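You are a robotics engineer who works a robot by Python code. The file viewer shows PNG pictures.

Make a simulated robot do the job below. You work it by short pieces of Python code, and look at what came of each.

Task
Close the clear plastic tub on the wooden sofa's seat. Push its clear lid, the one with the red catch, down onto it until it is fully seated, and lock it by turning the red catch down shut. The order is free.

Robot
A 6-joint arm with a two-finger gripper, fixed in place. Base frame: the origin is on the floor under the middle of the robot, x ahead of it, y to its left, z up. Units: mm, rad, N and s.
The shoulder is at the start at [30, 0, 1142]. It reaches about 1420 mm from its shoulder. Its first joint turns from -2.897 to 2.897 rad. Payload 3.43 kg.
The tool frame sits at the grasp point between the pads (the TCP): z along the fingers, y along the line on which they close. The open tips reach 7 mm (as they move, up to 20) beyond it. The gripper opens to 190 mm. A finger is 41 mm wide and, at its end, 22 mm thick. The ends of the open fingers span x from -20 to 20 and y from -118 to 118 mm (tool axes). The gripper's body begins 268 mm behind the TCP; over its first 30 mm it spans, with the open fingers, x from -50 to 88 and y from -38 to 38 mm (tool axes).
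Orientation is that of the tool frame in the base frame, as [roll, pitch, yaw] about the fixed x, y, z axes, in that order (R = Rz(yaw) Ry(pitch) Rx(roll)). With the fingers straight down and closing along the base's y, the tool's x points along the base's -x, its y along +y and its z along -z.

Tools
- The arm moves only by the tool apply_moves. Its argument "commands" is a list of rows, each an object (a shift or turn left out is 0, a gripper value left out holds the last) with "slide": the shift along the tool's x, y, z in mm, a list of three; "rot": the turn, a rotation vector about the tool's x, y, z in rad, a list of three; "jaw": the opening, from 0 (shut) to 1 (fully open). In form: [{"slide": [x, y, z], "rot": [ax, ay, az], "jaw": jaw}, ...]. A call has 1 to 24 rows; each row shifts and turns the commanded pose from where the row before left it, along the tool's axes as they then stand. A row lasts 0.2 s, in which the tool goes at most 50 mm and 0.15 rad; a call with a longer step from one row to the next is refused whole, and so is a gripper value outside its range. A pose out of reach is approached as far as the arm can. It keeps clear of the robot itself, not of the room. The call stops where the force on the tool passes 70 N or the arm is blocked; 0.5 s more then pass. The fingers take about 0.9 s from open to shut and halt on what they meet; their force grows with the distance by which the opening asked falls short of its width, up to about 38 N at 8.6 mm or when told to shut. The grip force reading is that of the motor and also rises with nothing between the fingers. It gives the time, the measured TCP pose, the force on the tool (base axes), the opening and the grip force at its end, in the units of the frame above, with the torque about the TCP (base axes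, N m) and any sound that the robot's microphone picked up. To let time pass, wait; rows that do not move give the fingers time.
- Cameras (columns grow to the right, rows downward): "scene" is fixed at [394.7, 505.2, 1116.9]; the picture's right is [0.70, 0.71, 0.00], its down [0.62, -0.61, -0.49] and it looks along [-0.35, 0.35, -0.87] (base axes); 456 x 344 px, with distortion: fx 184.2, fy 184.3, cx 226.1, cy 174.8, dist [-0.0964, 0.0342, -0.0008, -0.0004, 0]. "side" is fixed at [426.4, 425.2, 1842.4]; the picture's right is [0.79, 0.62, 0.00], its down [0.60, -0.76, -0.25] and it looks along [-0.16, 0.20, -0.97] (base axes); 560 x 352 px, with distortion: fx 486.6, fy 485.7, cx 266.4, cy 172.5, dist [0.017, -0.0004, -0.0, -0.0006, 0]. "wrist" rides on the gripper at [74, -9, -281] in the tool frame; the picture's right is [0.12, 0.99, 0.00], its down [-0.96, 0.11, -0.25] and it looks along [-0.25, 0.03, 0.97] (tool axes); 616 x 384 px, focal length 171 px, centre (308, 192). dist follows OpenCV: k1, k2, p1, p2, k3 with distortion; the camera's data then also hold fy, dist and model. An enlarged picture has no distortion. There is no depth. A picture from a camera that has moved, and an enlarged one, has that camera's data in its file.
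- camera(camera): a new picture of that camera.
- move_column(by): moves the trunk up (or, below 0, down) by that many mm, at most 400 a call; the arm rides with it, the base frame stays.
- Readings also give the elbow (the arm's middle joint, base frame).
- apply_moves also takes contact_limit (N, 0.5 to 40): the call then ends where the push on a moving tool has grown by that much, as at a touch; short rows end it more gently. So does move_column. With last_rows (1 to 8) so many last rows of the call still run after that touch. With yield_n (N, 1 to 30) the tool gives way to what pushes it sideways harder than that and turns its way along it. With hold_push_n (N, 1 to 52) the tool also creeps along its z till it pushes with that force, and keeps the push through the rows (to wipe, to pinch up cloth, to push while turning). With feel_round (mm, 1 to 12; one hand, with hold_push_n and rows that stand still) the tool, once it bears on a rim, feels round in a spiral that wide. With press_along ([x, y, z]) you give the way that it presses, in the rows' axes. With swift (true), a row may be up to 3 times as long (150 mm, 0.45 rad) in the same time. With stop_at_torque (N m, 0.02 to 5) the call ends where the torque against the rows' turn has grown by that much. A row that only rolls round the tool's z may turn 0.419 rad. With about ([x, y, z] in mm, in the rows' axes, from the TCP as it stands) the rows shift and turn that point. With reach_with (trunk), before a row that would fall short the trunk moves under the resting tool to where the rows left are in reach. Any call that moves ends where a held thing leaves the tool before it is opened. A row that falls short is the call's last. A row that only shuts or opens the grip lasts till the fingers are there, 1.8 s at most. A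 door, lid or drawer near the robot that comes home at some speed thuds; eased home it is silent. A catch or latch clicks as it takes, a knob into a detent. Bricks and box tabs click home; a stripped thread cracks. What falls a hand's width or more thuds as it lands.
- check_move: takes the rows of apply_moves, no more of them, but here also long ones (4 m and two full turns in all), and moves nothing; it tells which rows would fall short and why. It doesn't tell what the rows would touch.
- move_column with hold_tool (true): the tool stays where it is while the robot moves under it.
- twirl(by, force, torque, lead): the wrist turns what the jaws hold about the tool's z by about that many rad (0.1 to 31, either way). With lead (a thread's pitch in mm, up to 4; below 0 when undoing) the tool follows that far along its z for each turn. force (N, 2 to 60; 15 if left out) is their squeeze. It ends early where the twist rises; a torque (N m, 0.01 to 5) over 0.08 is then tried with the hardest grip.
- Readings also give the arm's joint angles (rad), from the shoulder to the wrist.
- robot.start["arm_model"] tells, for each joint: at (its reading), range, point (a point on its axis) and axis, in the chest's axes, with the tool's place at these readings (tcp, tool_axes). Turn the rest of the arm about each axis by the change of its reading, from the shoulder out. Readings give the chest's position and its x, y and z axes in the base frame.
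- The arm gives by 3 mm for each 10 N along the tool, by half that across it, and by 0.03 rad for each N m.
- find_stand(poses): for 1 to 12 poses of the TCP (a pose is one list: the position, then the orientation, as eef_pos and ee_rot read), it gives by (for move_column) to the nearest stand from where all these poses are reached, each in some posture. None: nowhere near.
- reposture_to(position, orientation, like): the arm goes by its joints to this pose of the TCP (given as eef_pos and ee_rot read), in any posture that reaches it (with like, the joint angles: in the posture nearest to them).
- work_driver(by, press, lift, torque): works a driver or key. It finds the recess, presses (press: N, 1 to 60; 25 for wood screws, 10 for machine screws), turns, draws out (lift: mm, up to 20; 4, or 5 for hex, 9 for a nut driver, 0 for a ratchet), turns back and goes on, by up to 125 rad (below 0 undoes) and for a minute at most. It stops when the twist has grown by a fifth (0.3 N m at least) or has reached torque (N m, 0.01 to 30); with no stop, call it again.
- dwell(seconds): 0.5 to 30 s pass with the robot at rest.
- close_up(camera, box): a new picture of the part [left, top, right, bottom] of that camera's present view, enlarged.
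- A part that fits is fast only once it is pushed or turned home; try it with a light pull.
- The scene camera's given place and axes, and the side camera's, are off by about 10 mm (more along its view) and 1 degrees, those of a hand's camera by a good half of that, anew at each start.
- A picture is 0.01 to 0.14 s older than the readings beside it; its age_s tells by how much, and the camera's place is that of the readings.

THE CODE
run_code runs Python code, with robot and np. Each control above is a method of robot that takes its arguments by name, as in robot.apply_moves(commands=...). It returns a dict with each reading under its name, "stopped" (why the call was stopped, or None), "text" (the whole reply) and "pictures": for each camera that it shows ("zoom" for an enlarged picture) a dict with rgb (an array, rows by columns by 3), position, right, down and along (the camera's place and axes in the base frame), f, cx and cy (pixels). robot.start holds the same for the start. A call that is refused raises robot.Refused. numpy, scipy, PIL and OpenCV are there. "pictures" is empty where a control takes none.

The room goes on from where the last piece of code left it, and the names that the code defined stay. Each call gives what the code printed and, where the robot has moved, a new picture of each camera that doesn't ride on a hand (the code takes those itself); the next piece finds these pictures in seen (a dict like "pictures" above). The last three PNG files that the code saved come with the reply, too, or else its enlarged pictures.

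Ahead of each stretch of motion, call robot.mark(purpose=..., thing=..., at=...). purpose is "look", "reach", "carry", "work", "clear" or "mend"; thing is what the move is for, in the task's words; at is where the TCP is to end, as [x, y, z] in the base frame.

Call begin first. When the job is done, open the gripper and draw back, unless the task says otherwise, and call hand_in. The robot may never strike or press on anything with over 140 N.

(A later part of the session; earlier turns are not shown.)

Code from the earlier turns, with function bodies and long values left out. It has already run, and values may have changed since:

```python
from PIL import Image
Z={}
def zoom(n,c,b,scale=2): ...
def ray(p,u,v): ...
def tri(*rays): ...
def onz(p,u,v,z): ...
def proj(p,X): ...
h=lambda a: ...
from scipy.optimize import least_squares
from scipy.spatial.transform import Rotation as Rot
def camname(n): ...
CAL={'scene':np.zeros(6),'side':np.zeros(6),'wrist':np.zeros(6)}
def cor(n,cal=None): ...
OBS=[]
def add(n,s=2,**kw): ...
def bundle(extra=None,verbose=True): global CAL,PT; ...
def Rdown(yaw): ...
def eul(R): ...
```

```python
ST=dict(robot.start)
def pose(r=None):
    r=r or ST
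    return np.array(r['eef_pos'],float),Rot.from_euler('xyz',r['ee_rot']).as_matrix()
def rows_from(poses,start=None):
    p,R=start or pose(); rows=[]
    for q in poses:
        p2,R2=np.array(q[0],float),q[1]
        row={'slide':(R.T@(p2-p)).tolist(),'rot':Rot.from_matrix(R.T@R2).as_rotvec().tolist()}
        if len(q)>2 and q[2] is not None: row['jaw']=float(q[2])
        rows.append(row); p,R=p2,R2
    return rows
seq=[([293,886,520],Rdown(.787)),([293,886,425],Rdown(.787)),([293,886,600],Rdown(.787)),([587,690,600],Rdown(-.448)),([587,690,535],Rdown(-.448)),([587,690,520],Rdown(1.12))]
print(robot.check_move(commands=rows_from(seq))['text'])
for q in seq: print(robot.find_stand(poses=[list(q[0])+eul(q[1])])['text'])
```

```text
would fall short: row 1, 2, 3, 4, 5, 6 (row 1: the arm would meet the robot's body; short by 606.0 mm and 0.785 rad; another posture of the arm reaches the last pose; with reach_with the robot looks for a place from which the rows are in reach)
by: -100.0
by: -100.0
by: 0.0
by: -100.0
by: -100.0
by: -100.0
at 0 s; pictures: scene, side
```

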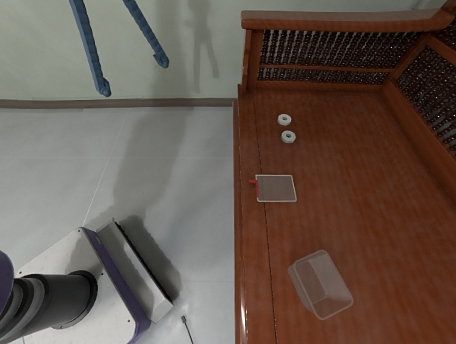

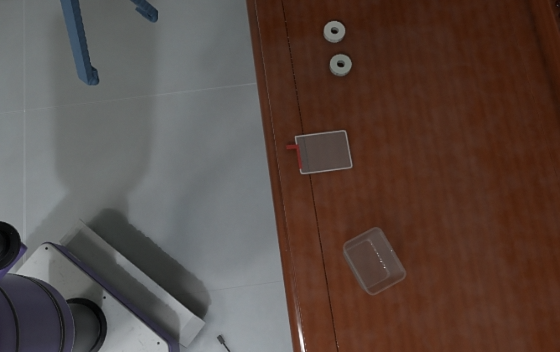

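```python
p0,R0=pose()
for d in ([20,0,0],[-20,0,0],[0,20,0],[0,-20,0],[0,0,20],[0,0,-20],[100,0,0],[0,100,0],[0,0,-100],[524,194,0],[524,194,-100],[524,194,-200]):
    print(d,robot.check_move(commands=rows_from([(p0+d,Rdown(0))]))['text'])
print(robot.check_move(commands=rows_from([(p0,Rdown(.787))]))['text'])
def lin(pa,ya,pb,yb,n): return [(np.array(pa)+(np.array(pb)-np.array(pa))*t,Rdown(ya+(yb-ya)*t)) for t in np.arange(1,n+1)/n]
print(robot.check_move(commands=rows_from(lin(p0,0,[293,886,520],.787,20)))['text'])
```

```text
[20, 0, 0] would fall short: row 1 (row 1: the arm would meet the robot's body; short by 16.0 mm and 0.0 rad; no clear posture reaches the last pose from here; it does with the tool turned by [0.192, -0.192, 0.0] rad about the base axes; with reach_with the robot looks for a place from which the rows are in reach)
[-20, 0, 0] every row is in reach
[0, 20, 0] would fall short: row 1 (row 1: the arm would meet the robot's body; short by 10.0 mm and 0.0 rad; no clear posture reaches the last pose from here; it does with the tool turned by [0.262, 0.0, 0.0] rad about the base axes; with reach_with the robot looks for a place from which the rows are in reach)
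[0, -20, 0] every row is in reach
[0, 0, 20] every row is in reach
[0, 0, -20] every row is in reach
[100, 0, 0] would fall short: row 1 (row 1: the arm would meet the robot's body; short by 97.0 mm and 0.0 rad; no clear posture reaches the last pose from here; it does with the tool turned by [-0.192, 0.192, 0.0] rad about the base axes; with reach_with the robot looks for a place from which the rows are in reach)
[0, 100, 0] would fall short: row 1 (row 1: the arm would meet the robot's body; short by 90.0 mm and 0.0 rad; no clear posture reaches the last pose from here; it does with the tool turned by [0.262, 0.0, 0.0] rad about the base axes; with reach_with the robot looks for a place from which the rows are in reach)
[0, 0, -100] would fall short: row 1 (row 1: the arm would meet the robot's body; short by 9.0 mm and 0.0 rad; the last pose is in reach with the trunk moved by -50.0 mm; with reach_with the robot looks for a place from which the rows are in reach)
[524, 194, 0] would fall short: row 1 (row 1: the arm would meet the robot's body; short by 556.0 mm and 0.0 rad; another posture of the arm reaches the last pose; with reach_with the robot looks for a place from which the rows are in reach)
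[524, 194, -100] would fall short: row 1 (row 1: the arm would meet the robot's body; short by 565.0 mm and 0.0 rad; another posture of the arm reaches the last pose; with reach_with the robot looks for a place from which the rows are in reach)
[524, 194, -200] would fall short: row 1 (row 1: the arm would meet the robot's body; short by 590.0 mm and 0.0 rad; another posture of the arm reaches the last pose; with reach_with the robot looks for a place from which the rows are in reach)
every row is in reach
would fall short: row 1, 2, 3, 4, 5, 6, 7, 8, 9, 10, 11, 12, 13, 14, 15, 16, 17, 18, 19, 20 (row 1: the arm would meet the robot's body; short by 26.0 mm and 0.035 rad; another posture of the arm reaches the last pose; with reach_with the robot looks for a place from which the rows are in reach)
at 0 s; pictures: scene, side
```

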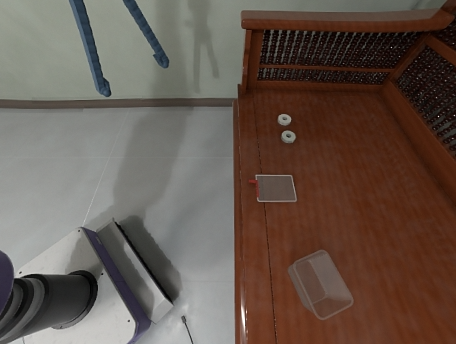

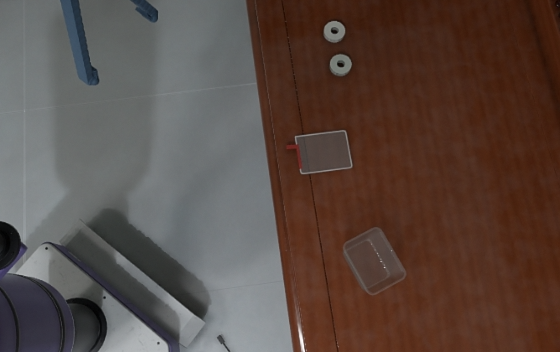

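```python
import re
def cyl(r,az,z): return np.array([30+r*np.cos(np.radians(az)),r*np.sin(np.radians(az)),z])
for r in (550,650,740,830,920):
    for z in (680,764,850,950):
        azs=list(range(108,44,-3))
        seq=[(cyl(r,110.7,z),Rdown(0))]+[(cyl(r,a,z),Rdown(0)) for a in azs]
        t=robot.check_move(commands=rows_from(seq))['text']
        print(r,z,t[:170])
Image.fromarray(seen['side']['rgb']).resize((1680,1056),Image.BICUBIC).save('sd.png')
```

```text
550 680 would fall short: row 2, 3, 4, 5, 6, 7, 8, 9, 10, 11, 12, 13, 14, 15, 16, 17, 18, 19, 20, 21, 22, 23 (row 2: the arm would meet the robot's body; short by 22.0 mm and 0.0
550 764 would fall short: row 1, 2, 3, 4, 5, 6, 7, 8, 9, 10, 11, 12, 13, 14, 15, 16, 17, 18, 19, 20, 21, 22, 23 (row 1: the arm would meet the robot's body; short by 138.0 mm and
550 850 would fall short: row 1, 2, 3, 4, 5, 6, 7, 8, 9, 10, 11, 12, 13, 14, 15, 16, 17, 18, 19, 20, 21, 22, 23 (row 1: the arm would meet the robot's body; short by 172.0 mm and
550 950 would fall short: row 1, 2, 3, 4, 5, 6, 7, 8, 9, 10, 11, 12, 13, 14, 15, 16, 17, 18, 19, 20, 21, 22, 23 (row 1: the arm would meet the robot's body; short by 233.0 mm and
650 680 would fall short: row 2, 3, 4, 5, 6, 7, 8, 9, 10, 11, 12, 13, 14, 15, 16, 17, 18, 19, 20, 21, 22, 23 (row 2: the arm would meet the robot's body; short by 27.0 mm and 0.0
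650 764 would fall short: row 1, 2, 3, 4, 5, 6, 7, 8, 9, 10, 11, 12, 13, 14, 15, 16, 17, 18, 19, 20, 21, 22, 23 (row 1: the arm would meet the robot's body; short by 38.0 mm and 
650 850 would fall short: row 1, 2, 3, 4, 5, 6, 7, 8, 9, 10, 11, 12, 13, 14, 15, 16, 17, 18, 19, 20, 21, 22, 23 (row 1: the arm would meet the robot's body; short by 91.0 mm and 
650 950 would fall short: row 1, 2, 3, 4, 5, 6, 7, 8, 9, 10, 11, 12, 13, 14, 15, 16, 17, 18, 19, 20, 21, 22, 23 (row 1: the arm would meet the robot's body; short by 172.0 mm and
740 680 would fall short: row 2, 3, 4, 5, 6, 7, 8, 9, 10, 11, 12, 13, 14, 15, 16, 17, 18, 19, 20, 21, 22, 23 (row 2: the arm would meet the robot's body; short by 32.0 mm and 0.0
740 764 would fall short: row 2, 3, 4, 5, 6, 7, 8, 9, 10, 11, 12, 13, 14, 15, 16, 17, 18, 19, 20, 21, 22, 23 (row 2: the arm would meet the robot's body; short by 30.0 mm and 0.0
740 850 would fall short: row 1, 2, 3, 4, 5, 6, 7, 8, 9, 10, 11, 12, 13, 14, 15, 16, 17, 18, 19, 20, 21, 22, 23 (row 1: the arm would meet the robot's body; short by 39.0 mm and 
740 950 would fall short: row 1, 2, 3, 4, 5, 6, 7, 8, 9, 10, 11, 12, 13, 14, 15, 16, 17, 18, 19, 20, 21, 22, 23 (row 1: the arm would meet the robot's body; short by 138.0 mm and
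830 680 would fall short: row 1, 2, 3, 4, 5, 6, 7, 8, 9, 10, 11, 12, 13, 14, 15, 16, 17, 18, 19, 20, 21, 22, 23 (row 1: the arm would meet the robot's body; short by 53.0 mm and 
830 764 would fall short: row 2, 3, 4, 5, 6, 7, 8, 9, 10, 11, 12, 13, 14, 15, 16, 17, 18, 19, 20, 21, 22, 23 (row 2: the arm would meet the robot's body; short by 35.0 mm and 0.0
830 850 would fall short: row 2, 3, 4, 5, 6, 7, 8, 9, 10, 11, 12, 13, 14, 15, 16, 17, 18, 19, 20, 21, 22, 23 (row 2: the arm would meet the robot's body; short by 34.0 mm and 0.0
830 950 would fall short: row 2, 3, 4, 5, 6, 7, 8, 9, 10, 11, 12, 13, 14, 15, 16, 17, 18, 19, 20, 21, 22, 23 (row 2: the arm would meet the robot's body; short by 33.0 mm and 0.0
920 680 would fall short: row 1, 2, 3, 4, 5, 6, 7, 8, 9, 10, 11, 12, 13, 14, 15, 16, 17, 18, 19, 20, 21, 22, 23 (row 1: the arm would meet the robot's body; short by 124.0 mm and
920 764 would fall short: row 1, 2, 3, 4, 5, 6, 7, 8, 9, 10, 11, 12, 13, 14, 15, 16, 17, 18, 19, 20, 21, 22, 23 (row 1: the arm would meet the robot's body; short by 85.0 mm and 
920 850 would fall short: row 1, 2, 3, 4, 5, 6, 7, 8, 9, 10, 11, 12, 13, 14, 15, 16, 17, 18, 19, 20, 21, 22, 23 (row 1: the arm would meet the robot's body; short by 53.0 mm and 
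920 950 would fall short: row 1, 2, 3, 4, 5, 6, 7, 8, 9, 10, 11, 12, 13, 14, 15, 16, 17, 18, 19, 20, 21, 22, 23 (row 1: the arm would meet the robot's body; short by 15.0 mm and
at 0 s; pictures: scene, side, sd.png
```

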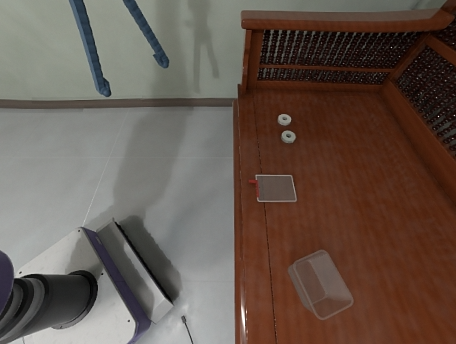

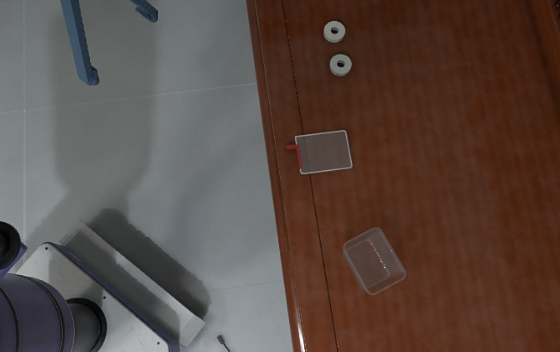

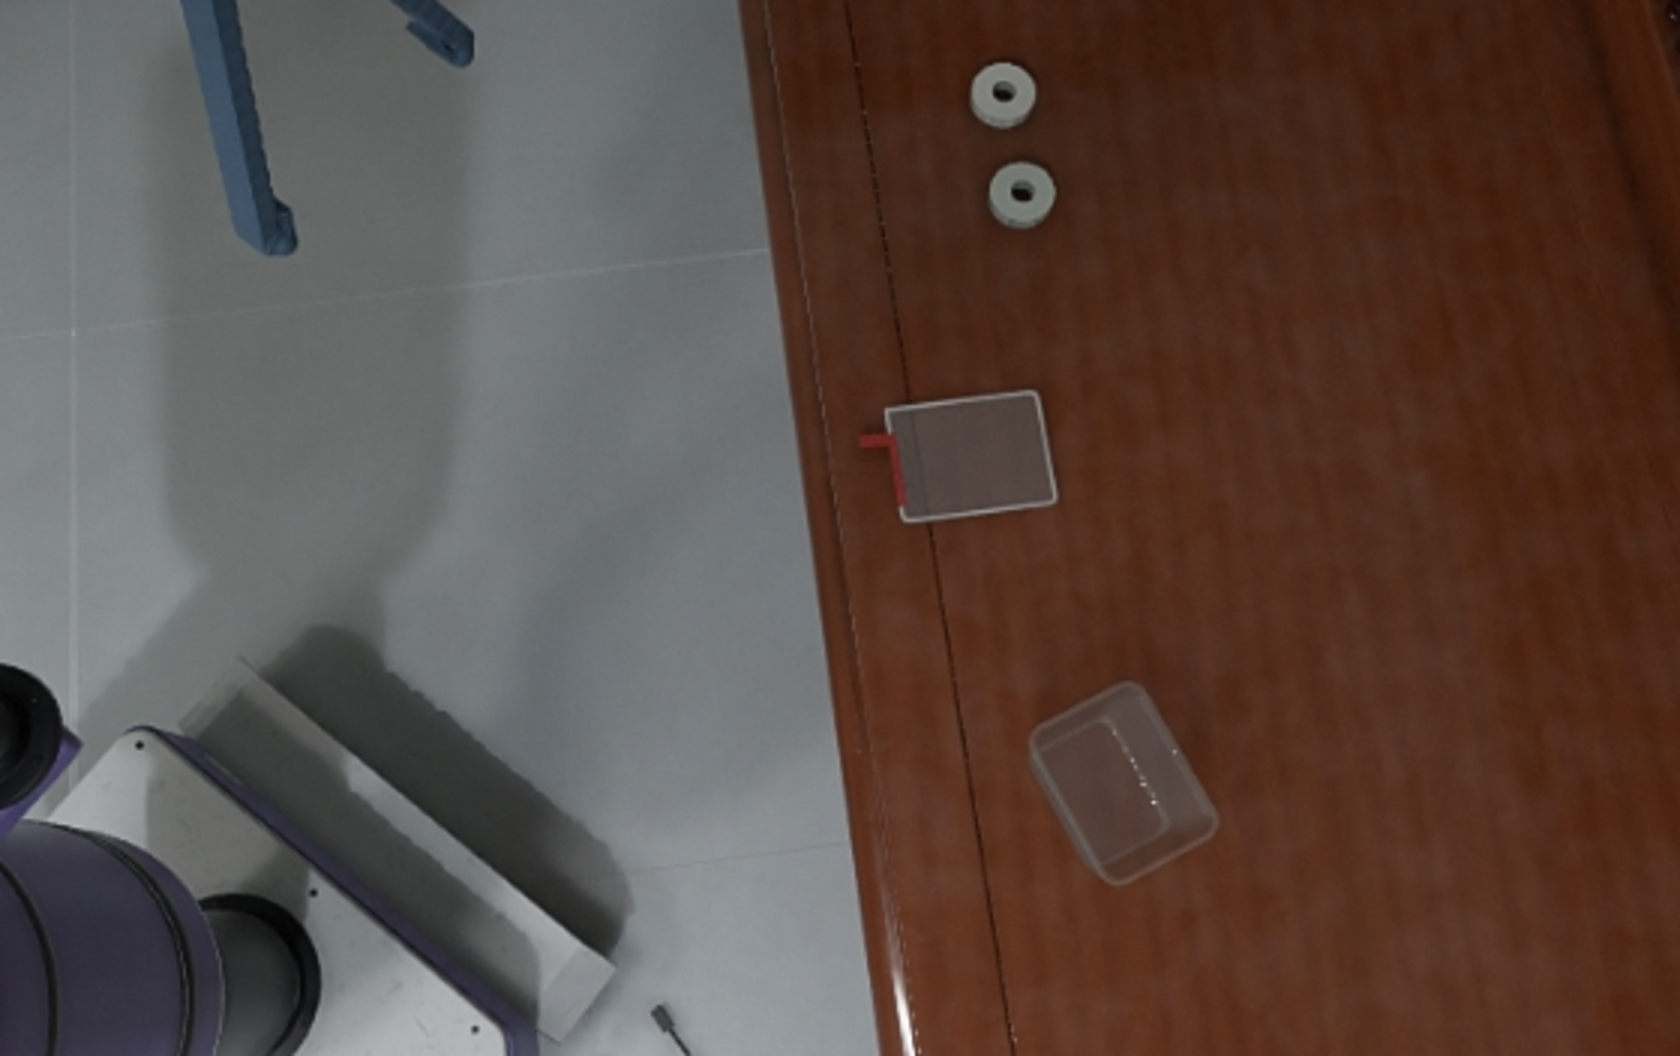

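```python
import time
AM=robot.start['arm_model']
def fk(q,chestz=1140.4):
    T=np.eye(4)
    for i in range(7):
        a=np.array(AM['axis'][i],float)
        if np.linalg.norm(a)<.5: continue
        a/=np.linalg.norm(a); Rr=Rot.from_rotvec(a*(q[i]-AM['at'][i])).as_matrix(); pt=np.array(AM['point'][i])
        M=np.eye(4);M[:3,:3]=Rr;M[:3,3]=pt-Rr@pt; T=T@M
    return (T@np.r_[AM['tcp'],1])[:3]+[0,0,chestz],T[:3,:3]@np.array(AM['tool_axes']).T
def ik(p,R,chestz=1140.4,q0=None):
    q0=np.array(q0 if q0 is not None else AM['at'])
    def f(q):
        a,b=fk(q,chestz); return np.r_[a-p,500*Rot.from_matrix(b@R.T).as_rotvec(),q[2]]
    return least_squares(f,q0).x
for P,y in (([293,886,600],.787),([293,886,520],.787),([293,886,430],.787),([587,690,600],-.448),([587,690,535],-.448)):
    print(P,ik(np.array(P),Rdown(y)).round(2).tolist(),ik(np.array(P),Rdown(y),1040).round(2).tolist())
t0=time.time()
j2s=np.arange(.6,1.56,.05)
print('      ',' '.join('%4.2f'%j for j in j2s))
for j1 in np.arange(-2.2,-.69,.1):
    line=[]
    for j2 in j2s:
        j3=1.5-(j2-.8)*.8
        p,R=fk([j1,j2,0,j3,0,np.pi-j2-j3,1.0])
        t=robot.find_stand(poses=[p.tolist()+eul(R)])['text'].split('\n')[0]
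        line.append('   .' if t.strip()=='by: 0.0' else '   X')
    print('%5.2f '%j1,' '.join(line))
    if time.time()-t0>100: break
```

```text
[293, 886, 600] [-1.28, 1.3, -0.0, 0.95, -0.0, 0.89, 0.5] [-1.28, 1.18, -0.0, 0.99, -0.0, 0.97, 0.5]
[293, 886, 520] [-1.28, 1.42, -0.0, 0.87, -0.0, 0.86, 0.5] [-1.28, 1.27, 0.0, 0.96, -0.0, 0.91, 0.5]
[293, 886, 430] [-1.28, 1.58, -0.0, 0.7, -0.0, 0.86, 0.5] [-1.28, 1.4, 0.0, 0.88, -0.0, 0.86, 0.5]
[587, 690, 600] [-0.89, 1.23, -0.0, 1.13, -0.0, 0.78, 1.34] [-0.89, 1.1, -0.0, 1.17, -0.0, 0.87, 1.34]
[587, 690, 535] [-0.89, 1.32, -0.0, 1.08, -0.0, 0.74, 1.34] [-0.89, 1.18, -0.0, 1.15, -0.0, 0.81, 1.34]
       0.60 0.65 0.70 0.75 0.80 0.85 0.90 0.95 1.00 1.05 1.10 1.15 1.20 1.25 1.30 1.35 1.40 1.45 1.50 1.55
-2.20     X    X    .    .    .    .    .    .    .    .    .    .    .    X    X    X    X    X    X    X
-2.10     X    X    X    .    .    .    .    .    .    .    .    .    X    X    X    X    X    X    X    X
-2.00     X    X    X    .    .    .    .    .    X    X    X    X    X    X    X    X    X    X    X    X
-1.90     X    X    X    X    X    X    X    X    X    X    X    X    X    X    X    X    X    X    X    X
-1.80     X    X    X    X    X    X    X    X    X    X    X    X    X    X    X    X    X    X    X    X
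-1.70     X    X    X    X    X    X    X    X    X    X    X    X    X    X    X    X    X    X    X    X
-1.60     X    X    X    .    .    .    .    .    .    X    X    X    X    X    X    X    X    X    X    X
-1.50     X    X    .    .    .    .    .    .    .    .    .    .    X    X    X    X    X    X    X    X
-1.40     X    .    .    .    .    .    .    .    .    .    .    .    .    X    X    X    X    X    X    X
-1.30     X    .    .    .    .    .    .    .    .    .    .    .    .    X    X    X    X    X    X    X
-1.20     X    .    .    .    .    .    .    .    .    .    .    .    .    X    X    X    X    X    X    X
-1.10     .    .    .    .    .    .    .    .    .    .    .    .    .    X    X    X    X    X    X    X
-1.00     .    .    .    .    .    .    .    .    .    .    .    .    .    X    X    X    X    X    X    X
-0.90     .    .    .    .    .    .    .    .    .    .    .    .    .    X    X    X    X    X    X    X
-0.80     .    .    .    .    .    .    .    .    .    .    .    .    .    X    X    X    X    X    X    X
-0.70     .    .    .    .    .    .    .    .    .    .    .    .    .    X    X    X    X    X    X    X
at 0 s; pictures: scene, side
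```

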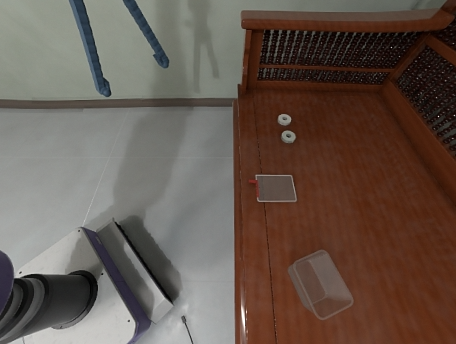

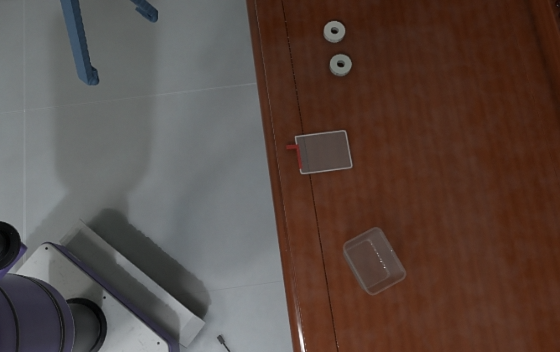

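```python
j2s=np.arange(.2,1.71,.1)
print('      ',' '.join('%5.2f'%j for j in j2s))
for j1 in [-2.0,-1.9,-1.8,-1.7,-1.6,-1.28,-.89]:
  for j3 in (0.9,1.3,1.7):
    line=[]
    for j2 in j2s:
        p,R=fk([j1,j2,0,j3,0,np.pi-j2-j3,1.0])
        t=robot.find_stand(poses=[p.tolist()+eul(R)])
        line.append('%5s'%(None if t.get('by') is None else int(t['by'])))
    print('%5.2f '%j1,' '.join(line),j3)
print(t.keys())
```

```text
0.20  0.30  0.40  0.50  0.60  0.70  0.80  0.90  1.00  1.10  1.20  1.30  1.40  1.50  1.60  1.70
-2.00    200  None  None  None  None   300   300   100  None  None  None  None  None  None  None  None 0.9
-2.00   None  None  None  None   200   200   100     0  -100  -100  None  None  None  None  None  None 1.3
-2.00   -100  None   300   300   200   100     0     0  -100  -100  None  None  None  None  None  None 1.7
-1.90    200  None  None  None  None  None  None  None  None  None  None  None  None  None  None  None 0.9
-1.90   None  None  None  None  None  None  None  None  None  None  None  None  None  None  None  None 1.3
-1.90   None  None  None  None  None  None  None  None  None  None  None  None  None  None  None  None 1.7
-1.80    200  None  None  None  None  None  None  None  None  None  None  None  None  None  None  None 0.9
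-1.80   None  None  None  None  None  None  None  None  None  None  None  None  None  None  None  None 1.3
-1.80   None  None  None  None  None  None  None  None  None  None  None  None  None  None  None  None 1.7
-1.70    200  None  None  None  None  None  None  None  None  None  None  None  None  None  None  None 0.9
-1.70   None  None  None  None  None  None  None  None  None  None  None  None  None  None  None  None 1.3
-1.70   None  None  None  None  None  None  None  None  None  None  None  None  None  None  None  None 1.7
-1.60    200  None  None  None  None   300   300   100     0  None  None  None  None  None  None  None 0.9
-1.60   None  None  None  None   200   200   100     0     0  -100  None  None  None  None  None  None 1.3
-1.60   None  None   300   300   200   100     0     0     0  -100  None  None  None  None  None  None 1.7
-1.28    200  None  None  None   300   300   300   200   100     0     0     0  -100  -100  -100  -100 0.9
-1.28   None  None  None   300   200   200   100     0     0     0  -100  -100  -100  -100  -100  -100 1.3
-1.28   None  None   300   200   100     0     0     0     0     0     0     0     0     0     0     0 1.7
-0.89    200   200   300   300   300   300   300   200   100     0     0     0  -100  -100  -100  -100 0.9
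-0.89    100   100   100   100   200   200   100     0     0     0  -100  -100  -100  -100  -100  -100 1.3
-0.89      0   100     0     0     0     0     0     0     0     0     0     0     0     0     0     0 1.7
dict_keys(['stopped', 'text', 'by', 'pictures'])
at 0 s; pictures: scene, side
```

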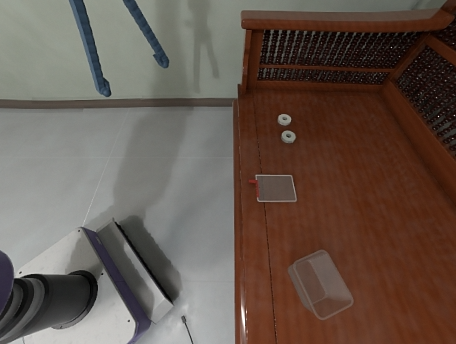

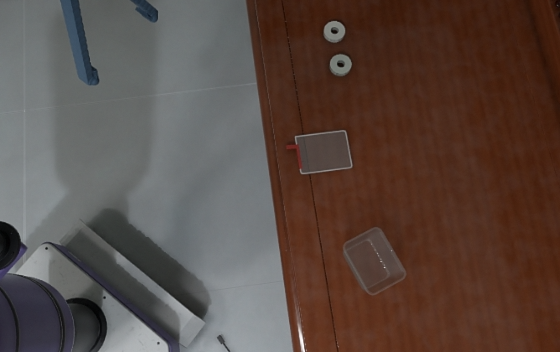

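```python
for P,y in (([293,886,600],.787),([293,886,520],.787),([293,886,470],.787),([293,886,425],.787),([450,800,600],.2),([587,690,600],-.448),([587,690,535],-.448),([587,690,520],1.12),([587,690,680],1.12)):
    print(P,robot.check_move(commands=rows_from([(P,Rdown(y))]))['text'][60:])
def code(t):
    if 'every row' in t: return 'ok'
    if 'another posture' in t: return 'P'
    m=re.search(r'trunk moved by (-?\d+)',t)
    if m: return m.group(1)
    if 'tool turned' in t: return 'lean'
    return 'no'
j2s=np.arange(.4,1.61,.1)
print('      ',' '.join('%5.2f'%j for j in j2s))
t0=time.time()
for j1 in [-2.0,-1.8,-1.6,-1.28,-.89]:
  for j3 in (0.9,1.3,1.7):
    line=[]
    for j2 in j2s:
        p,R=fk([j1,j2,0,j3,0,np.pi-j2-j3,1.0])
        line.append('%5s'%code(robot.check_move(commands=rows_from([(p,R)]))['text']))
    print('%5.2f '%j1,' '.join(line),j3)
  if time.time()-t0>60: break
```

```text
[293, 886, 600] 's body; short by 579.0 mm and 0.785 rad; another posture of the arm reaches the last pose; with reach_with the robot looks for a place from which the rows are in reach)
[293, 886, 520] 's body; short by 606.0 mm and 0.785 rad; another posture of the arm reaches the last pose; with reach_with the robot looks for a place from which the rows are in reach)
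[293, 886, 470] 's body; short by 628.0 mm and 0.785 rad; another posture of the arm reaches the last pose; with reach_with the robot looks for a place from which the rows are in reach)
[293, 886, 425] 's body; short by 650.0 mm and 0.785 rad; another posture of the arm reaches the last pose; with reach_with the robot looks for a place from which the rows are in reach)
[450, 800, 600] 's body; short by 706.0 mm and 0.209 rad; another posture of the arm reaches the last pose; with reach_with the robot looks for a place from which the rows are in reach)
[587, 690, 600] 's body; short by 831.0 mm and 0.436 rad; another posture of the arm reaches the last pose; with reach_with the robot looks for a place from which the rows are in reach)
[587, 690, 535] 's body; short by 846.0 mm and 0.436 rad; another posture of the arm reaches the last pose; with reach_with the robot looks for a place from which the rows are in reach)
[587, 690, 520] 's body; short by 850.0 mm and 1.117 rad; another posture of the arm reaches the last pose; with reach_with the robot looks for a place from which the rows are in reach)
[587, 690, 680] 's body; short by 819.0 mm and 1.117 rad; another posture of the arm reaches the last pose; with reach_with the robot looks for a place from which the rows are in reach)
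        0.40  0.50  0.60  0.70  0.80  0.90  1.00  1.10  1.20  1.30  1.40  1.50  1.60
-2.00   lean  lean    no   200     P    ok   -50  lean  lean  lean  lean  lean  lean 0.9
-2.00   lean  lean   200   100    ok    ok   -50  -100  lean  lean  lean  lean  lean 1.3
-2.00    300   250   150    50    ok    ok   -50  -100  lean  lean  lean  lean  lean 1.7
-1.80   lean  lean    no    no  lean  lean  lean  lean    no    no    no    no    no 0.9
-1.80     no    no  lean  lean  lean  lean  lean    no    no    no    no    no    no 1.3
-1.80     no  lean  lean  lean  lean  lean  lean    no    no    no    no  lean  lean 1.7
-1.60   lean  lean    no   200     P     P     P  lean  lean  lean  lean  lean  lean 0.9
-1.60     no    no   200   100     P     P     P  -100  lean  lean  lean  lean  lean 1.3
-1.60    300   250   150    50     P     P     P  -100  lean  lean  lean  lean  lean 1.7
-1.28   lean  lean   -50     P     P     P     P     P     P     P     P     P     P 0.9
-1.28   lean   250   100     P     P     P     P     P     P     P     P     P     P 1.3
-1.28    250   150    50     P     P     P     P     P     P     P     P     P     P 1.7
at 0 s; pictures: scene, side
```

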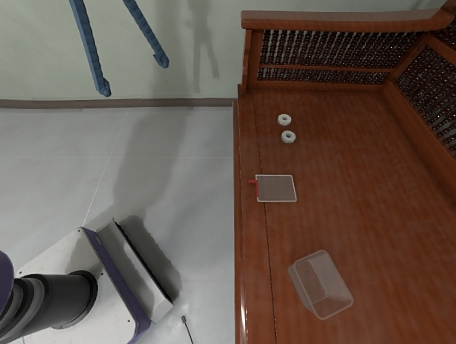

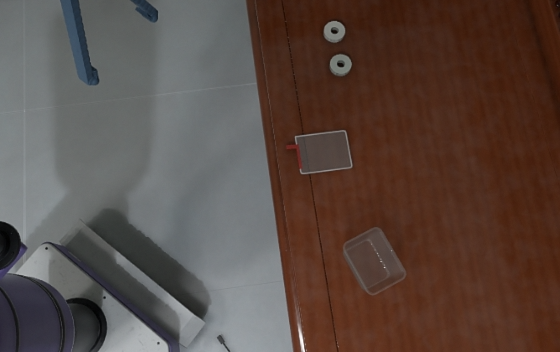

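```python
def do(r):
    global ST
    ST=r; print(r['text']); return r
P=np.array([293,886,560.]);R=Rdown(.787)
q=ik(P,R); q[2]=0
robot.mark(purpose='reach',thing='clear lid',at=[293,886,432])
try:
    do(robot.reposture_to(position=P.tolist(),orientation=eul(R),like=q.tolist()))
except robot.Refused as e: print('refused',e)
```

```text
refused it found no way there; nothing moved
at 0 s; pictures: scene, side
```

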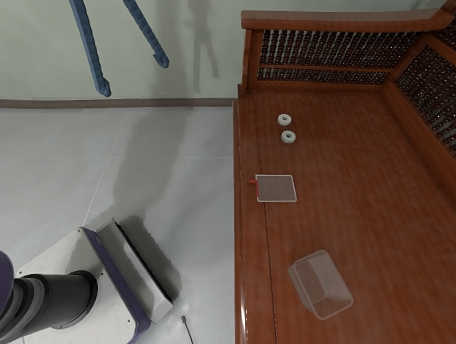

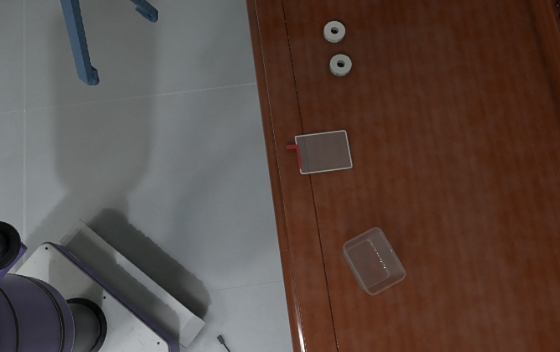

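```python
zoom('s_sh','side',[0,200,130,352])
zoom('w_sh','wrist',[0,150,160,384])
zoom('c_sh','scene',[0,220,90,344])
```

```text
s_sh (350, 560, 3) {'f': 1122.6, 'cx': 679.8, 'cy': -63.3}
w_sh (384, 616, 3) {'f': 281.3, 'cx': 505.4, 'cy': 68.9}
c_sh (347, 456, 3) {'f': 477.0, 'cx': 639.9, 'cy': -123.3}
at 0 s; pictures: s_sh.png, w_sh.png, c_sh.png
```

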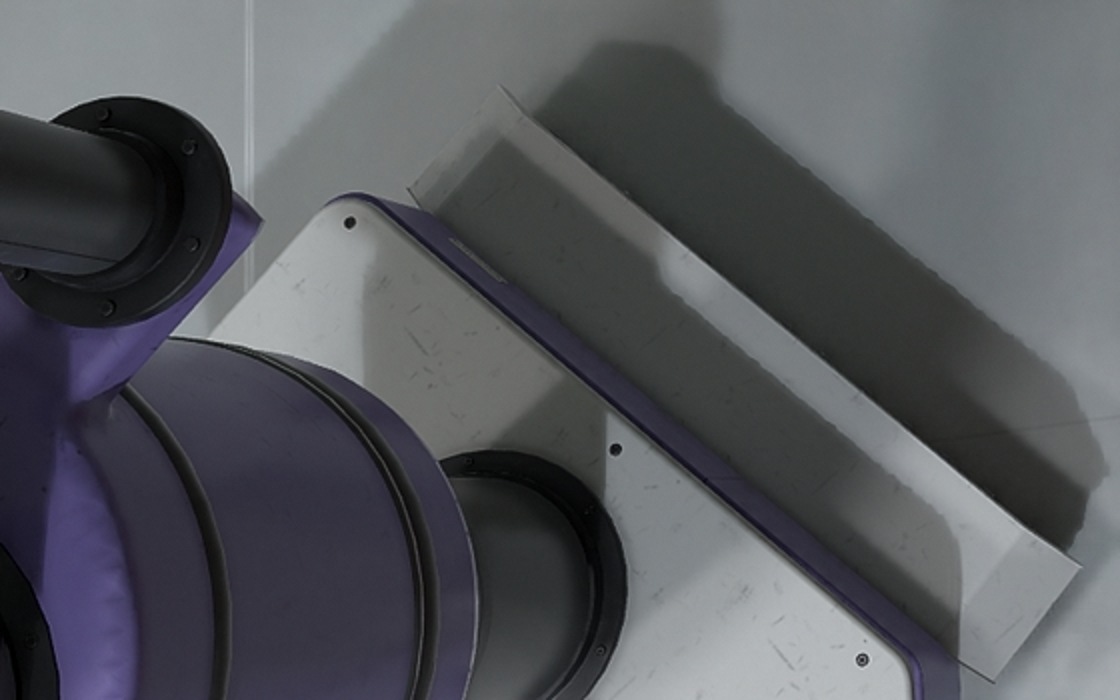

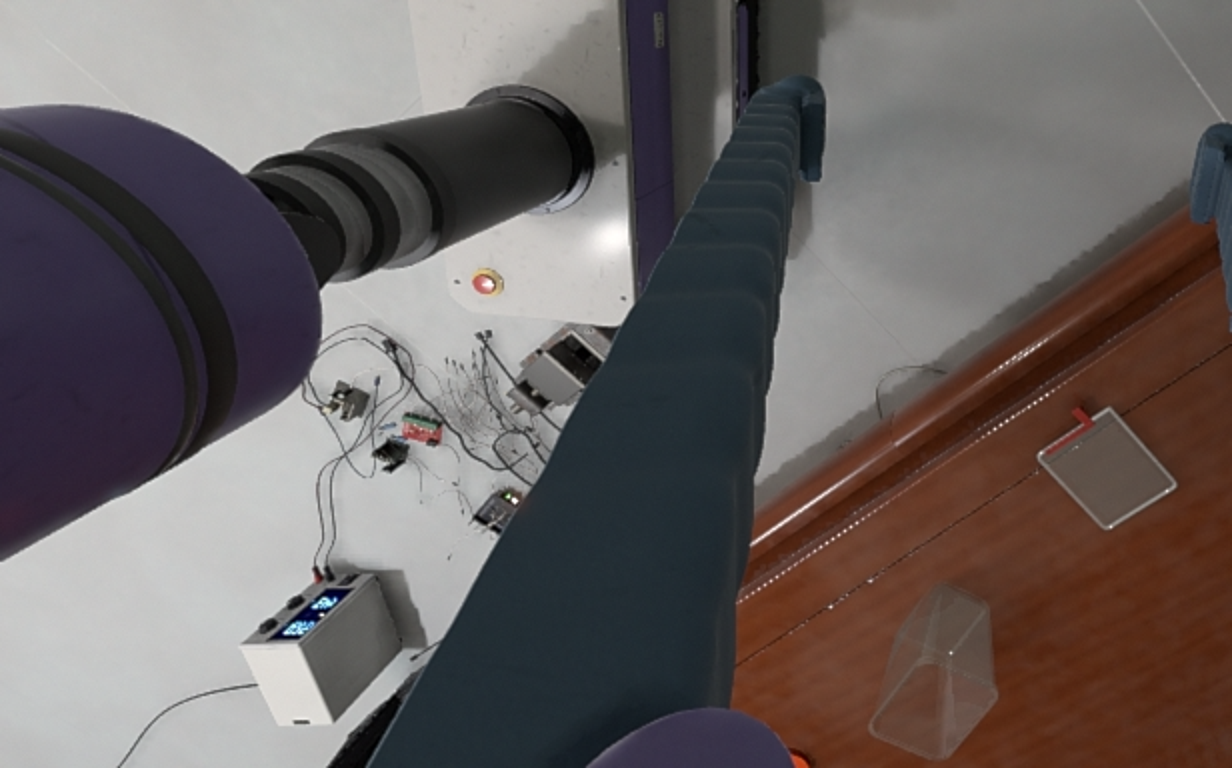

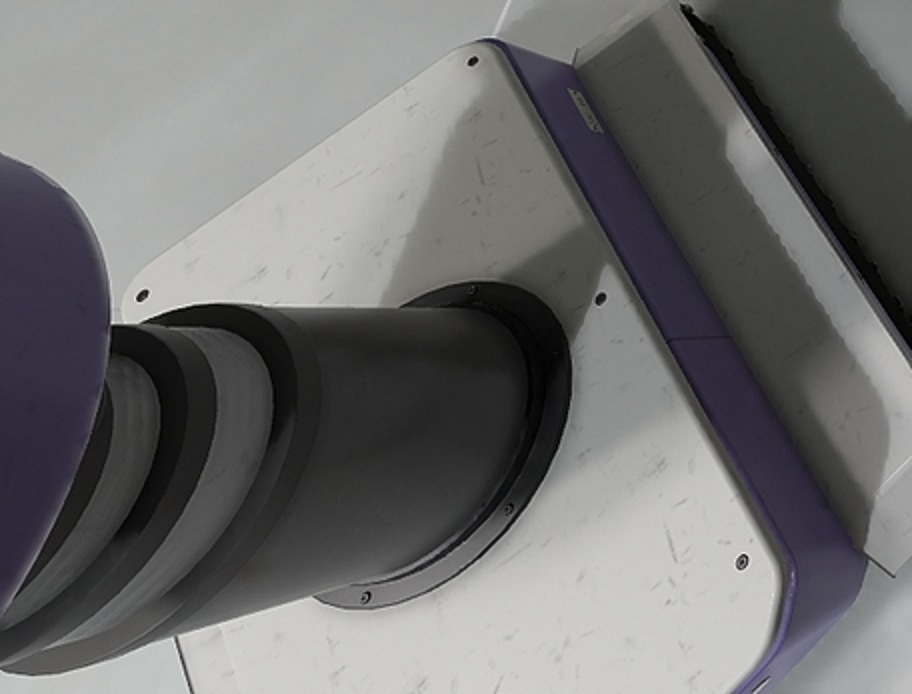

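```python
def Q(j1,j2,j3,j5=None,j6=None):
    return np.array([j1,j2,0,j3,0,min(np.pi-j2-j3,1.95) if j5 is None else j5,-j1 if j6 is None else j6])
j2s=np.arange(-.4,.51,.1)
print('      ',' '.join('%5.2f'%j for j in j2s))
t0=time.time()
for j3 in (0.6,0.9,1.2,1.5,1.8,2.1):
    line=[]
    for j2 in j2s:
        p,R=fk(Q(-1.78,j2,j3))
        line.append('%5s'%code(robot.check_move(commands=rows_from([(p,R)]))['text']))
    print('%5.2f '%j3,' '.join(line))
print(time.time()-t0)
zoom('c_shadow','scene',[70,0,260,230])
```

```text
-0.40 -0.30 -0.20 -0.10 -0.00  0.10  0.20  0.30  0.40  0.50
 0.60      P     P     P     P     P     P   100   100  lean  lean
 0.90      P     P    no    no    no     P    50  lean  lean  lean
 1.20      P    no    no    no   100     P  lean  lean    no    no
 1.50     no    no    no   100     P     P  lean    no    no  lean
 1.80     no    no  lean     P   -50  -100    no    no    no  lean
 2.10   lean    no    no  lean    no    no    no    no    no  lean
64.35813784599304
c_shadow (347, 456, 3) {'f': 260.7, 'cx': 319.6, 'cy': 263.5}
at 0 s; pictures: scene, side, c_shadow.png
```

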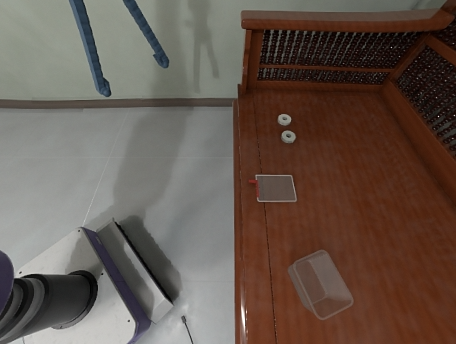

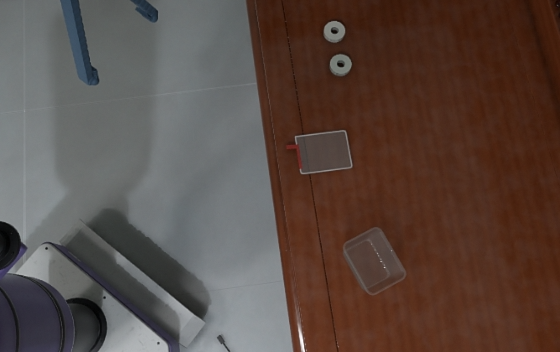

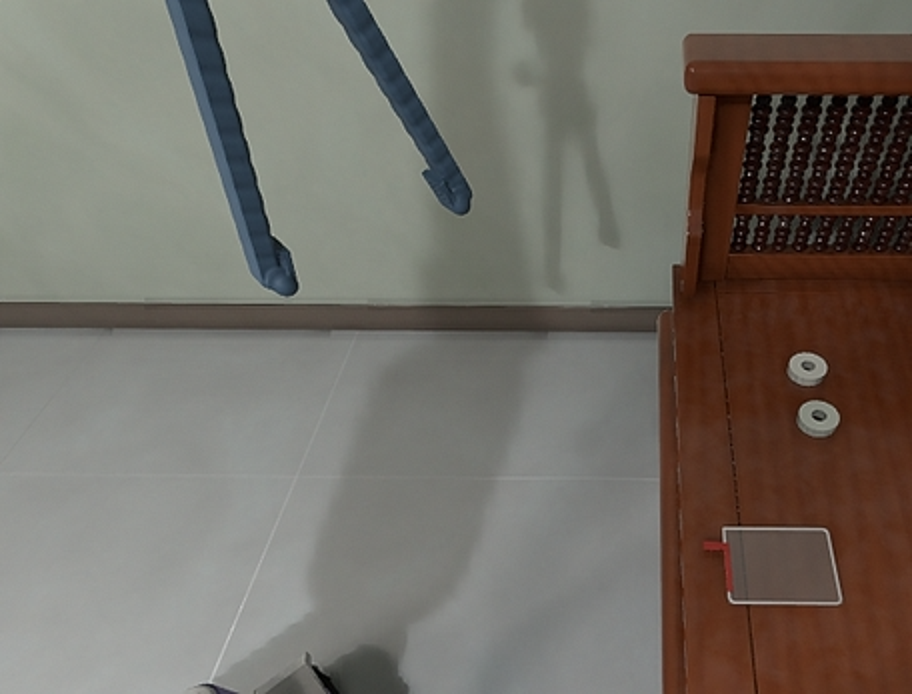

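```python
qs=np.array(ST['joint angles'])
def jpath(W,n=24):
    W=np.array(W); L=np.r_[0,np.cumsum(np.linalg.norm(np.diff(W[:,:4],axis=0),axis=1))]
    k=np.maximum(1,np.floor(np.diff(L)/L[-1]*n)).astype(int)
    out=[]
    for i in range(len(W)-1):
        for t in np.arange(1,k[i]+1)/k[i]: out.append(W[i]+(W[i+1]-W[i])*t)
    return out[:24]
def chk(qq):
    t=robot.check_move(commands=rows_from([fk(q) for q in qq]))['text']
    m=re.search(r'\(row (\d+): ([^;]*); short by ([\d.]+)',t)
    return 'ok' if not m else (qq[int(m.group(1))-1].round(2).tolist(),m.group(2),m.group(3))
qh=ik(np.array([293,886,560.]),Rdown(.787))
for a in (-2.3,-2.45,-2.6,-2.8):
    for j3 in (1.5,1.2):
        W=[qs,Q(a,.8,1.68),Q(a,.08,j3),Q(-3.56-a,.08,j3),Q(-3.56-a,.8,1.5),qh]
        try: print(a,j3,chk(jpath(W)))
        except robot.Refused as e: print(a,j3,e)
```

```text
-2.3 1.5 ([-2.3, 0.44, 0.0, 1.59, 0.0, 1.11, 2.3], "the arm would meet the robot's body", '125.0')
-2.3 1.2 ([-2.3, 0.51, 0.0, 1.49, 0.0, 1.14, 2.3], "the arm would meet the robot's body", '79.0')
-2.45 1.5 ([-1.11, 0.26, 0.0, 1.5, 0.0, 1.38, 1.11], "the arm would meet the robot's body", '85.0')
-2.45 1.2 ([-1.11, 0.26, 0.0, 1.27, 0.0, 1.61, 1.11], "the arm would meet the robot's body", '106.0')
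-2.6 1.5 ([-0.96, 0.32, 0.0, 1.5, 0.0, 1.32, 0.96], "the arm would meet the robot's body", '122.0')
-2.6 1.2 ([-0.96, 0.32, 0.0, 1.3, 0.0, 1.52, 0.96], "the arm would meet the robot's body", '149.0')
-2.8 1.5 ok
-2.8 1.2 ok
at 0 s; pictures: scene, side
```

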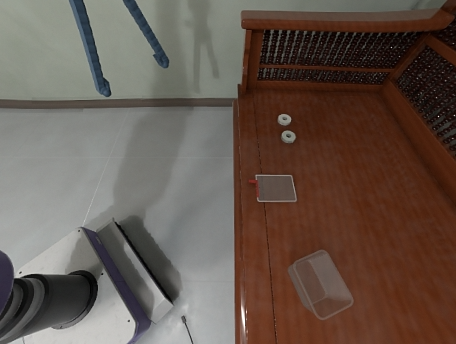

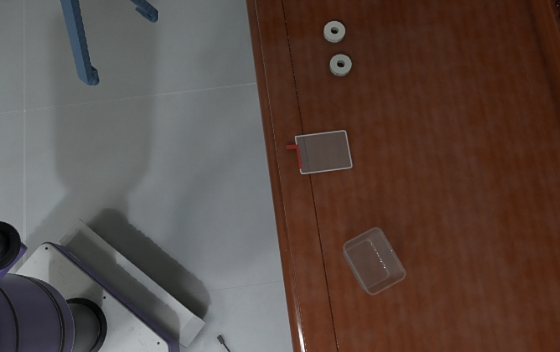

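```python
from scipy.interpolate import CubicSpline, PchipInterpolator
def spl(W,n):
    W=np.array(W); L=np.r_[0,np.cumsum(np.linalg.norm(np.diff(W[:,:2],axis=0),axis=1))]
    return CubicSpline(L/L[-1],W,bc_type='natural')(np.linspace(0,1,n+1))
safe=[qs,Q(-2.8,.8,1.68),Q(-2.8,.44,1.6),Q(-2.8,.05,1.3)]+[Q(j,.05,1.3) for j in (-2.5,-2.2,-1.9,-1.6,-1.3,-1.0,-.6)]+[Q(-.6,.4,1.5),Q(-.6,.8,1.5)]
def probe(pre,a,b,n=10):
    qq=pre+[a+(b-a)*t for t in np.linspace(0,1,n)]
    return chk(qq)
for j2 in (.7,.6,.5,.4,.3,.2,.15):
    print('L',j2,probe(safe[1:2],Q(-2.65,j2,1.6),Q(-1.9,j2,1.6),16))
for j1 in (-2.2,-1.9,-1.6,-1.3,-1.0):
    pre=[q for q in safe[1:11] if q[0]<=j1+1e-6]
    print('T',j1,probe(pre,Q(j1,.04,1.4),Q(j1,.3,1.3),14))
    print('E',j1,probe(pre,Q(j1,.05,1.4),Q(j1,.05,2.05),14))
for j2 in (.15,.2,.3,.4,.5,.6,.7):
    print('R',j2,probe(safe[1:11],Q(-.7,j2,1.6),Q(-1.35,j2,1.6),14))
```

```text
L 0.7 ([-2.1, 0.7, 0.0, 1.6, 0.0, 0.84, 2.1], "the arm would meet the robot's body", '31.0')
L 0.6 ([-2.25, 0.6, 0.0, 1.6, 0.0, 0.94, 2.25], "the arm would meet the robot's body", '24.0')
L 0.5 ([-2.35, 0.5, 0.0, 1.6, 0.0, 1.04, 2.35], "the arm would meet the robot's body", '29.0')
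L 0.4 ([-2.35, 0.4, 0.0, 1.6, 0.0, 1.14, 2.35], "the arm would meet the robot's body", '28.0')
L 0.3 ([-2.3, 0.3, 0.0, 1.6, 0.0, 1.24, 2.3], "the arm would meet the robot's body", '17.0')
L 0.2 ([-2.15, 0.2, 0.0, 1.6, 0.0, 1.34, 2.15], "the arm would meet the robot's body", '7.0')
L 0.15 ([-2.05, 0.15, 0.0, 1.6, 0.0, 1.39, 2.05], "the arm would meet the robot's body", '16.0')
T -2.2 ([-2.2, 0.26, 0.0, 1.32, 0.0, 1.57, 2.2], "the arm would meet the robot's body", '16.0')
E -2.2 ([-2.2, 0.05, 0.0, 1.85, 0.0, 1.24, 2.2], "the arm would meet the robot's body", '17.0')
T -1.9 ([-1.9, 0.18, 0.0, 1.35, 0.0, 1.62, 1.9], "the arm would meet the robot's body", '11.0')
E -1.9 ([-1.9, 0.05, 0.0, 1.7, 0.0, 1.39, 1.9], "the arm would meet the robot's body", '4.0')
T -1.6 ([-1.6, 0.16, 0.0, 1.35, 0.0, 1.63, 1.6], "the arm would meet the robot's body", '10.0')
E -1.6 ([-1.6, 0.05, 0.0, 1.75, 0.0, 1.34, 1.6], "the arm would meet the robot's body", '4.0')
T -1.3 ([-1.3, 0.14, 0.0, 1.36, 0.0, 1.64, 1.3], "the arm would meet the robot's body", '4.0')
E -1.3 ([-1.3, 0.05, 0.0, 1.8, 0.0, 1.29, 1.3], "the arm would meet the robot's body", '22.0')
T -1.0 ([-1.0, 0.16, 0.0, 1.35, 0.0, 1.63, 1.0], "the arm would meet the robot's body", '7.0')
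E -1.0 ok
R 0.15 ([-1.15, 0.15, 0.0, 1.6, 0.0, 1.39, 1.15], "the arm would meet the robot's body", '19.0')
R 0.2 ([-0.95, 0.2, 0.0, 1.6, 0.0, 1.34, 0.95], "the arm would meet the robot's body", '5.0')
R 0.3 ([-0.9, 0.3, 0.0, 1.6, 0.0, 1.24, 0.9], "the arm would meet the robot's body", '9.0')
R 0.4 ([-1.0, 0.4, 0.0, 1.6, 0.0, 1.14, 1.0], "the arm would meet the robot's body", '37.0')
R 0.5 ([-1.05, 0.5, 0.0, 1.6, 0.0, 1.04, 1.05], "the arm would meet the robot's body", '33.0')
R 0.6 ([-1.15, 0.6, 0.0, 1.6, 0.0, 0.94, 1.15], "the arm would meet the robot's body", '9.0')
R 0.7 ok
at 0 s; pictures: scene, side
```

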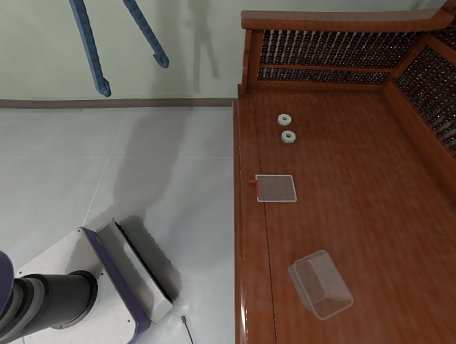

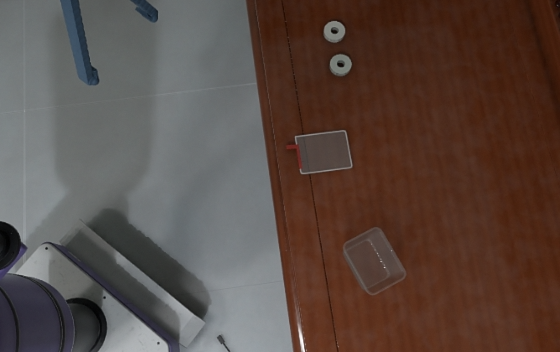

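```python
W=[qs,Q(-2.28,.72,1.68),Q(-2.52,.42,1.62),Q(-2.25,.10,1.52),Q(-1.6,.03,1.5),Q(-1.0,.05,1.52),Q(-.74,.30,1.62),Q(-.92,.78,1.5),qh]
QQ=spl(W,400); PP=np.array([fk(q)[0] for q in QQ]); PP+= (p0-PP[0])*np.linspace(1,0,401)[:,None]
LL=np.r_[0,np.cumsum(np.linalg.norm(np.diff(PP,axis=0),axis=1))]
for i in range(0,401,20): print(int(LL[i]),QQ[i].round(2).tolist(),PP[i])
def at(s): return np.array([np.interp(s,LL,PP[:,k]) for k in range(3)]),Rdown(.787*s/LL[-1])
print(robot.check_move(commands=rows_from([at(s) for s in np.linspace(0,LL[-1],25)[1:]]))['text'])
def ease(n,k=2):
    w=np.ones(n)
    for i in range(min(k,n//2)): w[i]=w[-1-i]=(i+1)/(k+1)
    return np.cumsum(w)/w.sum()
```

```text
0 [-1.93, 0.82, 0.0, 1.68, 0.0, 0.64, 1.93] [-231.   692.3  764. ]
144 [-2.12, 0.78, -0.0, 1.69, 0.0, 0.67, 2.12] [-357.5  628.2  790.7]
297 [-2.31, 0.7, 0.0, 1.68, -0.0, 0.76, 2.31] [-465.3  540.7  853. ]
463 [-2.47, 0.55, 0.0, 1.65, -0.0, 0.94, 2.47] [-528.4  442.9  968.1]
617 [-2.52, 0.38, -0.0, 1.61, 0.0, 1.16, 2.52] [-508.5  389.4 1107.7]
780 [-2.41, 0.21, -0.0, 1.56, 0.0, 1.38, 2.41] [-411.3  397.1 1235.8]
929 [-2.22, 0.09, 0.0, 1.52, -0.0, 1.54, 2.22] [-290.6  418.4 1320.8]
1040 [-2.03, 0.04, 0.0, 1.5, -0.0, 1.6, 2.03] [-188.9  443.9 1353.9]
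1137 [-1.83, 0.03, 0.0, 1.5, -0.0, 1.61, 1.83] [ -96.2  473.2 1358.2]
1235 [-1.63, 0.03, 0.0, 1.5, -0.0, 1.61, 1.63] [   0.   490.  1356.7]
1334 [-1.43, 0.02, -0.0, 1.49, 0.0, 1.63, 1.43] [  97.1  476.5 1366.3]
1430 [-1.23, 0.01, -0.0, 1.49, 0.0, 1.64, 1.23] [ 188.1  447.  1372.4]
1531 [-1.03, 0.04, -0.0, 1.51, 0.0, 1.59, 1.03] [ 283.2  425.6 1348.3]
1671 [-0.85, 0.14, 0.0, 1.57, -0.0, 1.43, 0.84] [ 397.3  419.  1269.1]
1826 [-0.74, 0.3, -0.0, 1.62, 0.0, 1.22, 0.74] [ 496.6  425.7 1151.4]
1966 [-0.75, 0.49, -0.0, 1.62, 0.0, 1.04, 0.78] [ 539.9  477.9 1030.2]
2115 [-0.85, 0.67, -0.0, 1.56, 0.0, 0.91, 0.88] [529.7 570.  915. ]
2265 [-0.97, 0.86, 0.0, 1.45, -0.0, 0.84, 0.92] [487.1 669.1 810.9]
2403 [-1.08, 1.03, 0.0, 1.29, -0.0, 0.82, 0.85] [432.5 756.5 720.1]
2530 [-1.18, 1.2, 0.0, 1.11, -0.0, 0.84, 0.69] [367.9 829.9 638. ]
2652 [-1.28, 1.36, 0.0, 0.91, -0.0, 0.87, 0.5] [293. 886. 560.]
every row is in reach
at 0 s; pictures: scene, side
```

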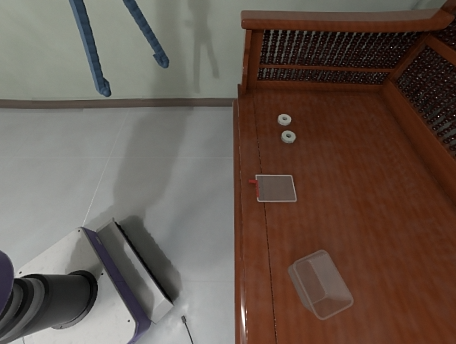

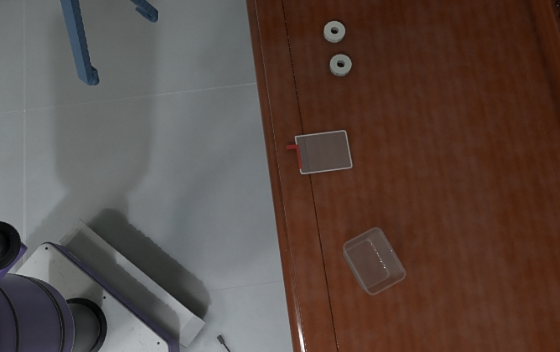

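```python
robot.mark(purpose='reach',thing='clear lid',at=[293,886,432])
rows=rows_from([at(s) for s in 1000*ease(24)])
print(robot.check_move(commands=rows)['text'])
do(robot.apply_moves(commands=rows))
def wpic(n='w',s=2):
    Z[n]=robot.camera(camera='wrist')['pictures']['wrist']
    Image.fromarray(Z[n]['rgb']).resize((616*s,384*s),Image.BICUBIC).save(n+'.png')
wpic('w1')
```

```text
every row is in reach
clock: 5.9
eef_pos: [-226.2, 433.7, 1346.8]
ee_rot: [-3.137, 0.004, -2.851]
contact_force: [0.6, 0.5, -0.2]
moment: [0.05, 0.0, 0.01]
width: 190.1
grip_force: 0.0
joint angles: [-2.105, 0.054, 0.0, 1.494, -0.003, 1.597, 1.813]
elbow: [-8.2, 63.4, 1710.0]
joints allow a turn about the tool's z of: [1.047, -4.712]
trunk travel left (down, up): [-119.0, 321.0]
chest position: [0.0, -0.2, 1140.4]
chest axes: [[1.0, 0.0001, 0.0001], [-0.0001, 1.0, -0.0001], [-0.0001, 0.0001, 1.0]]
at 6 s; pictures: scene, side, w1.png
```

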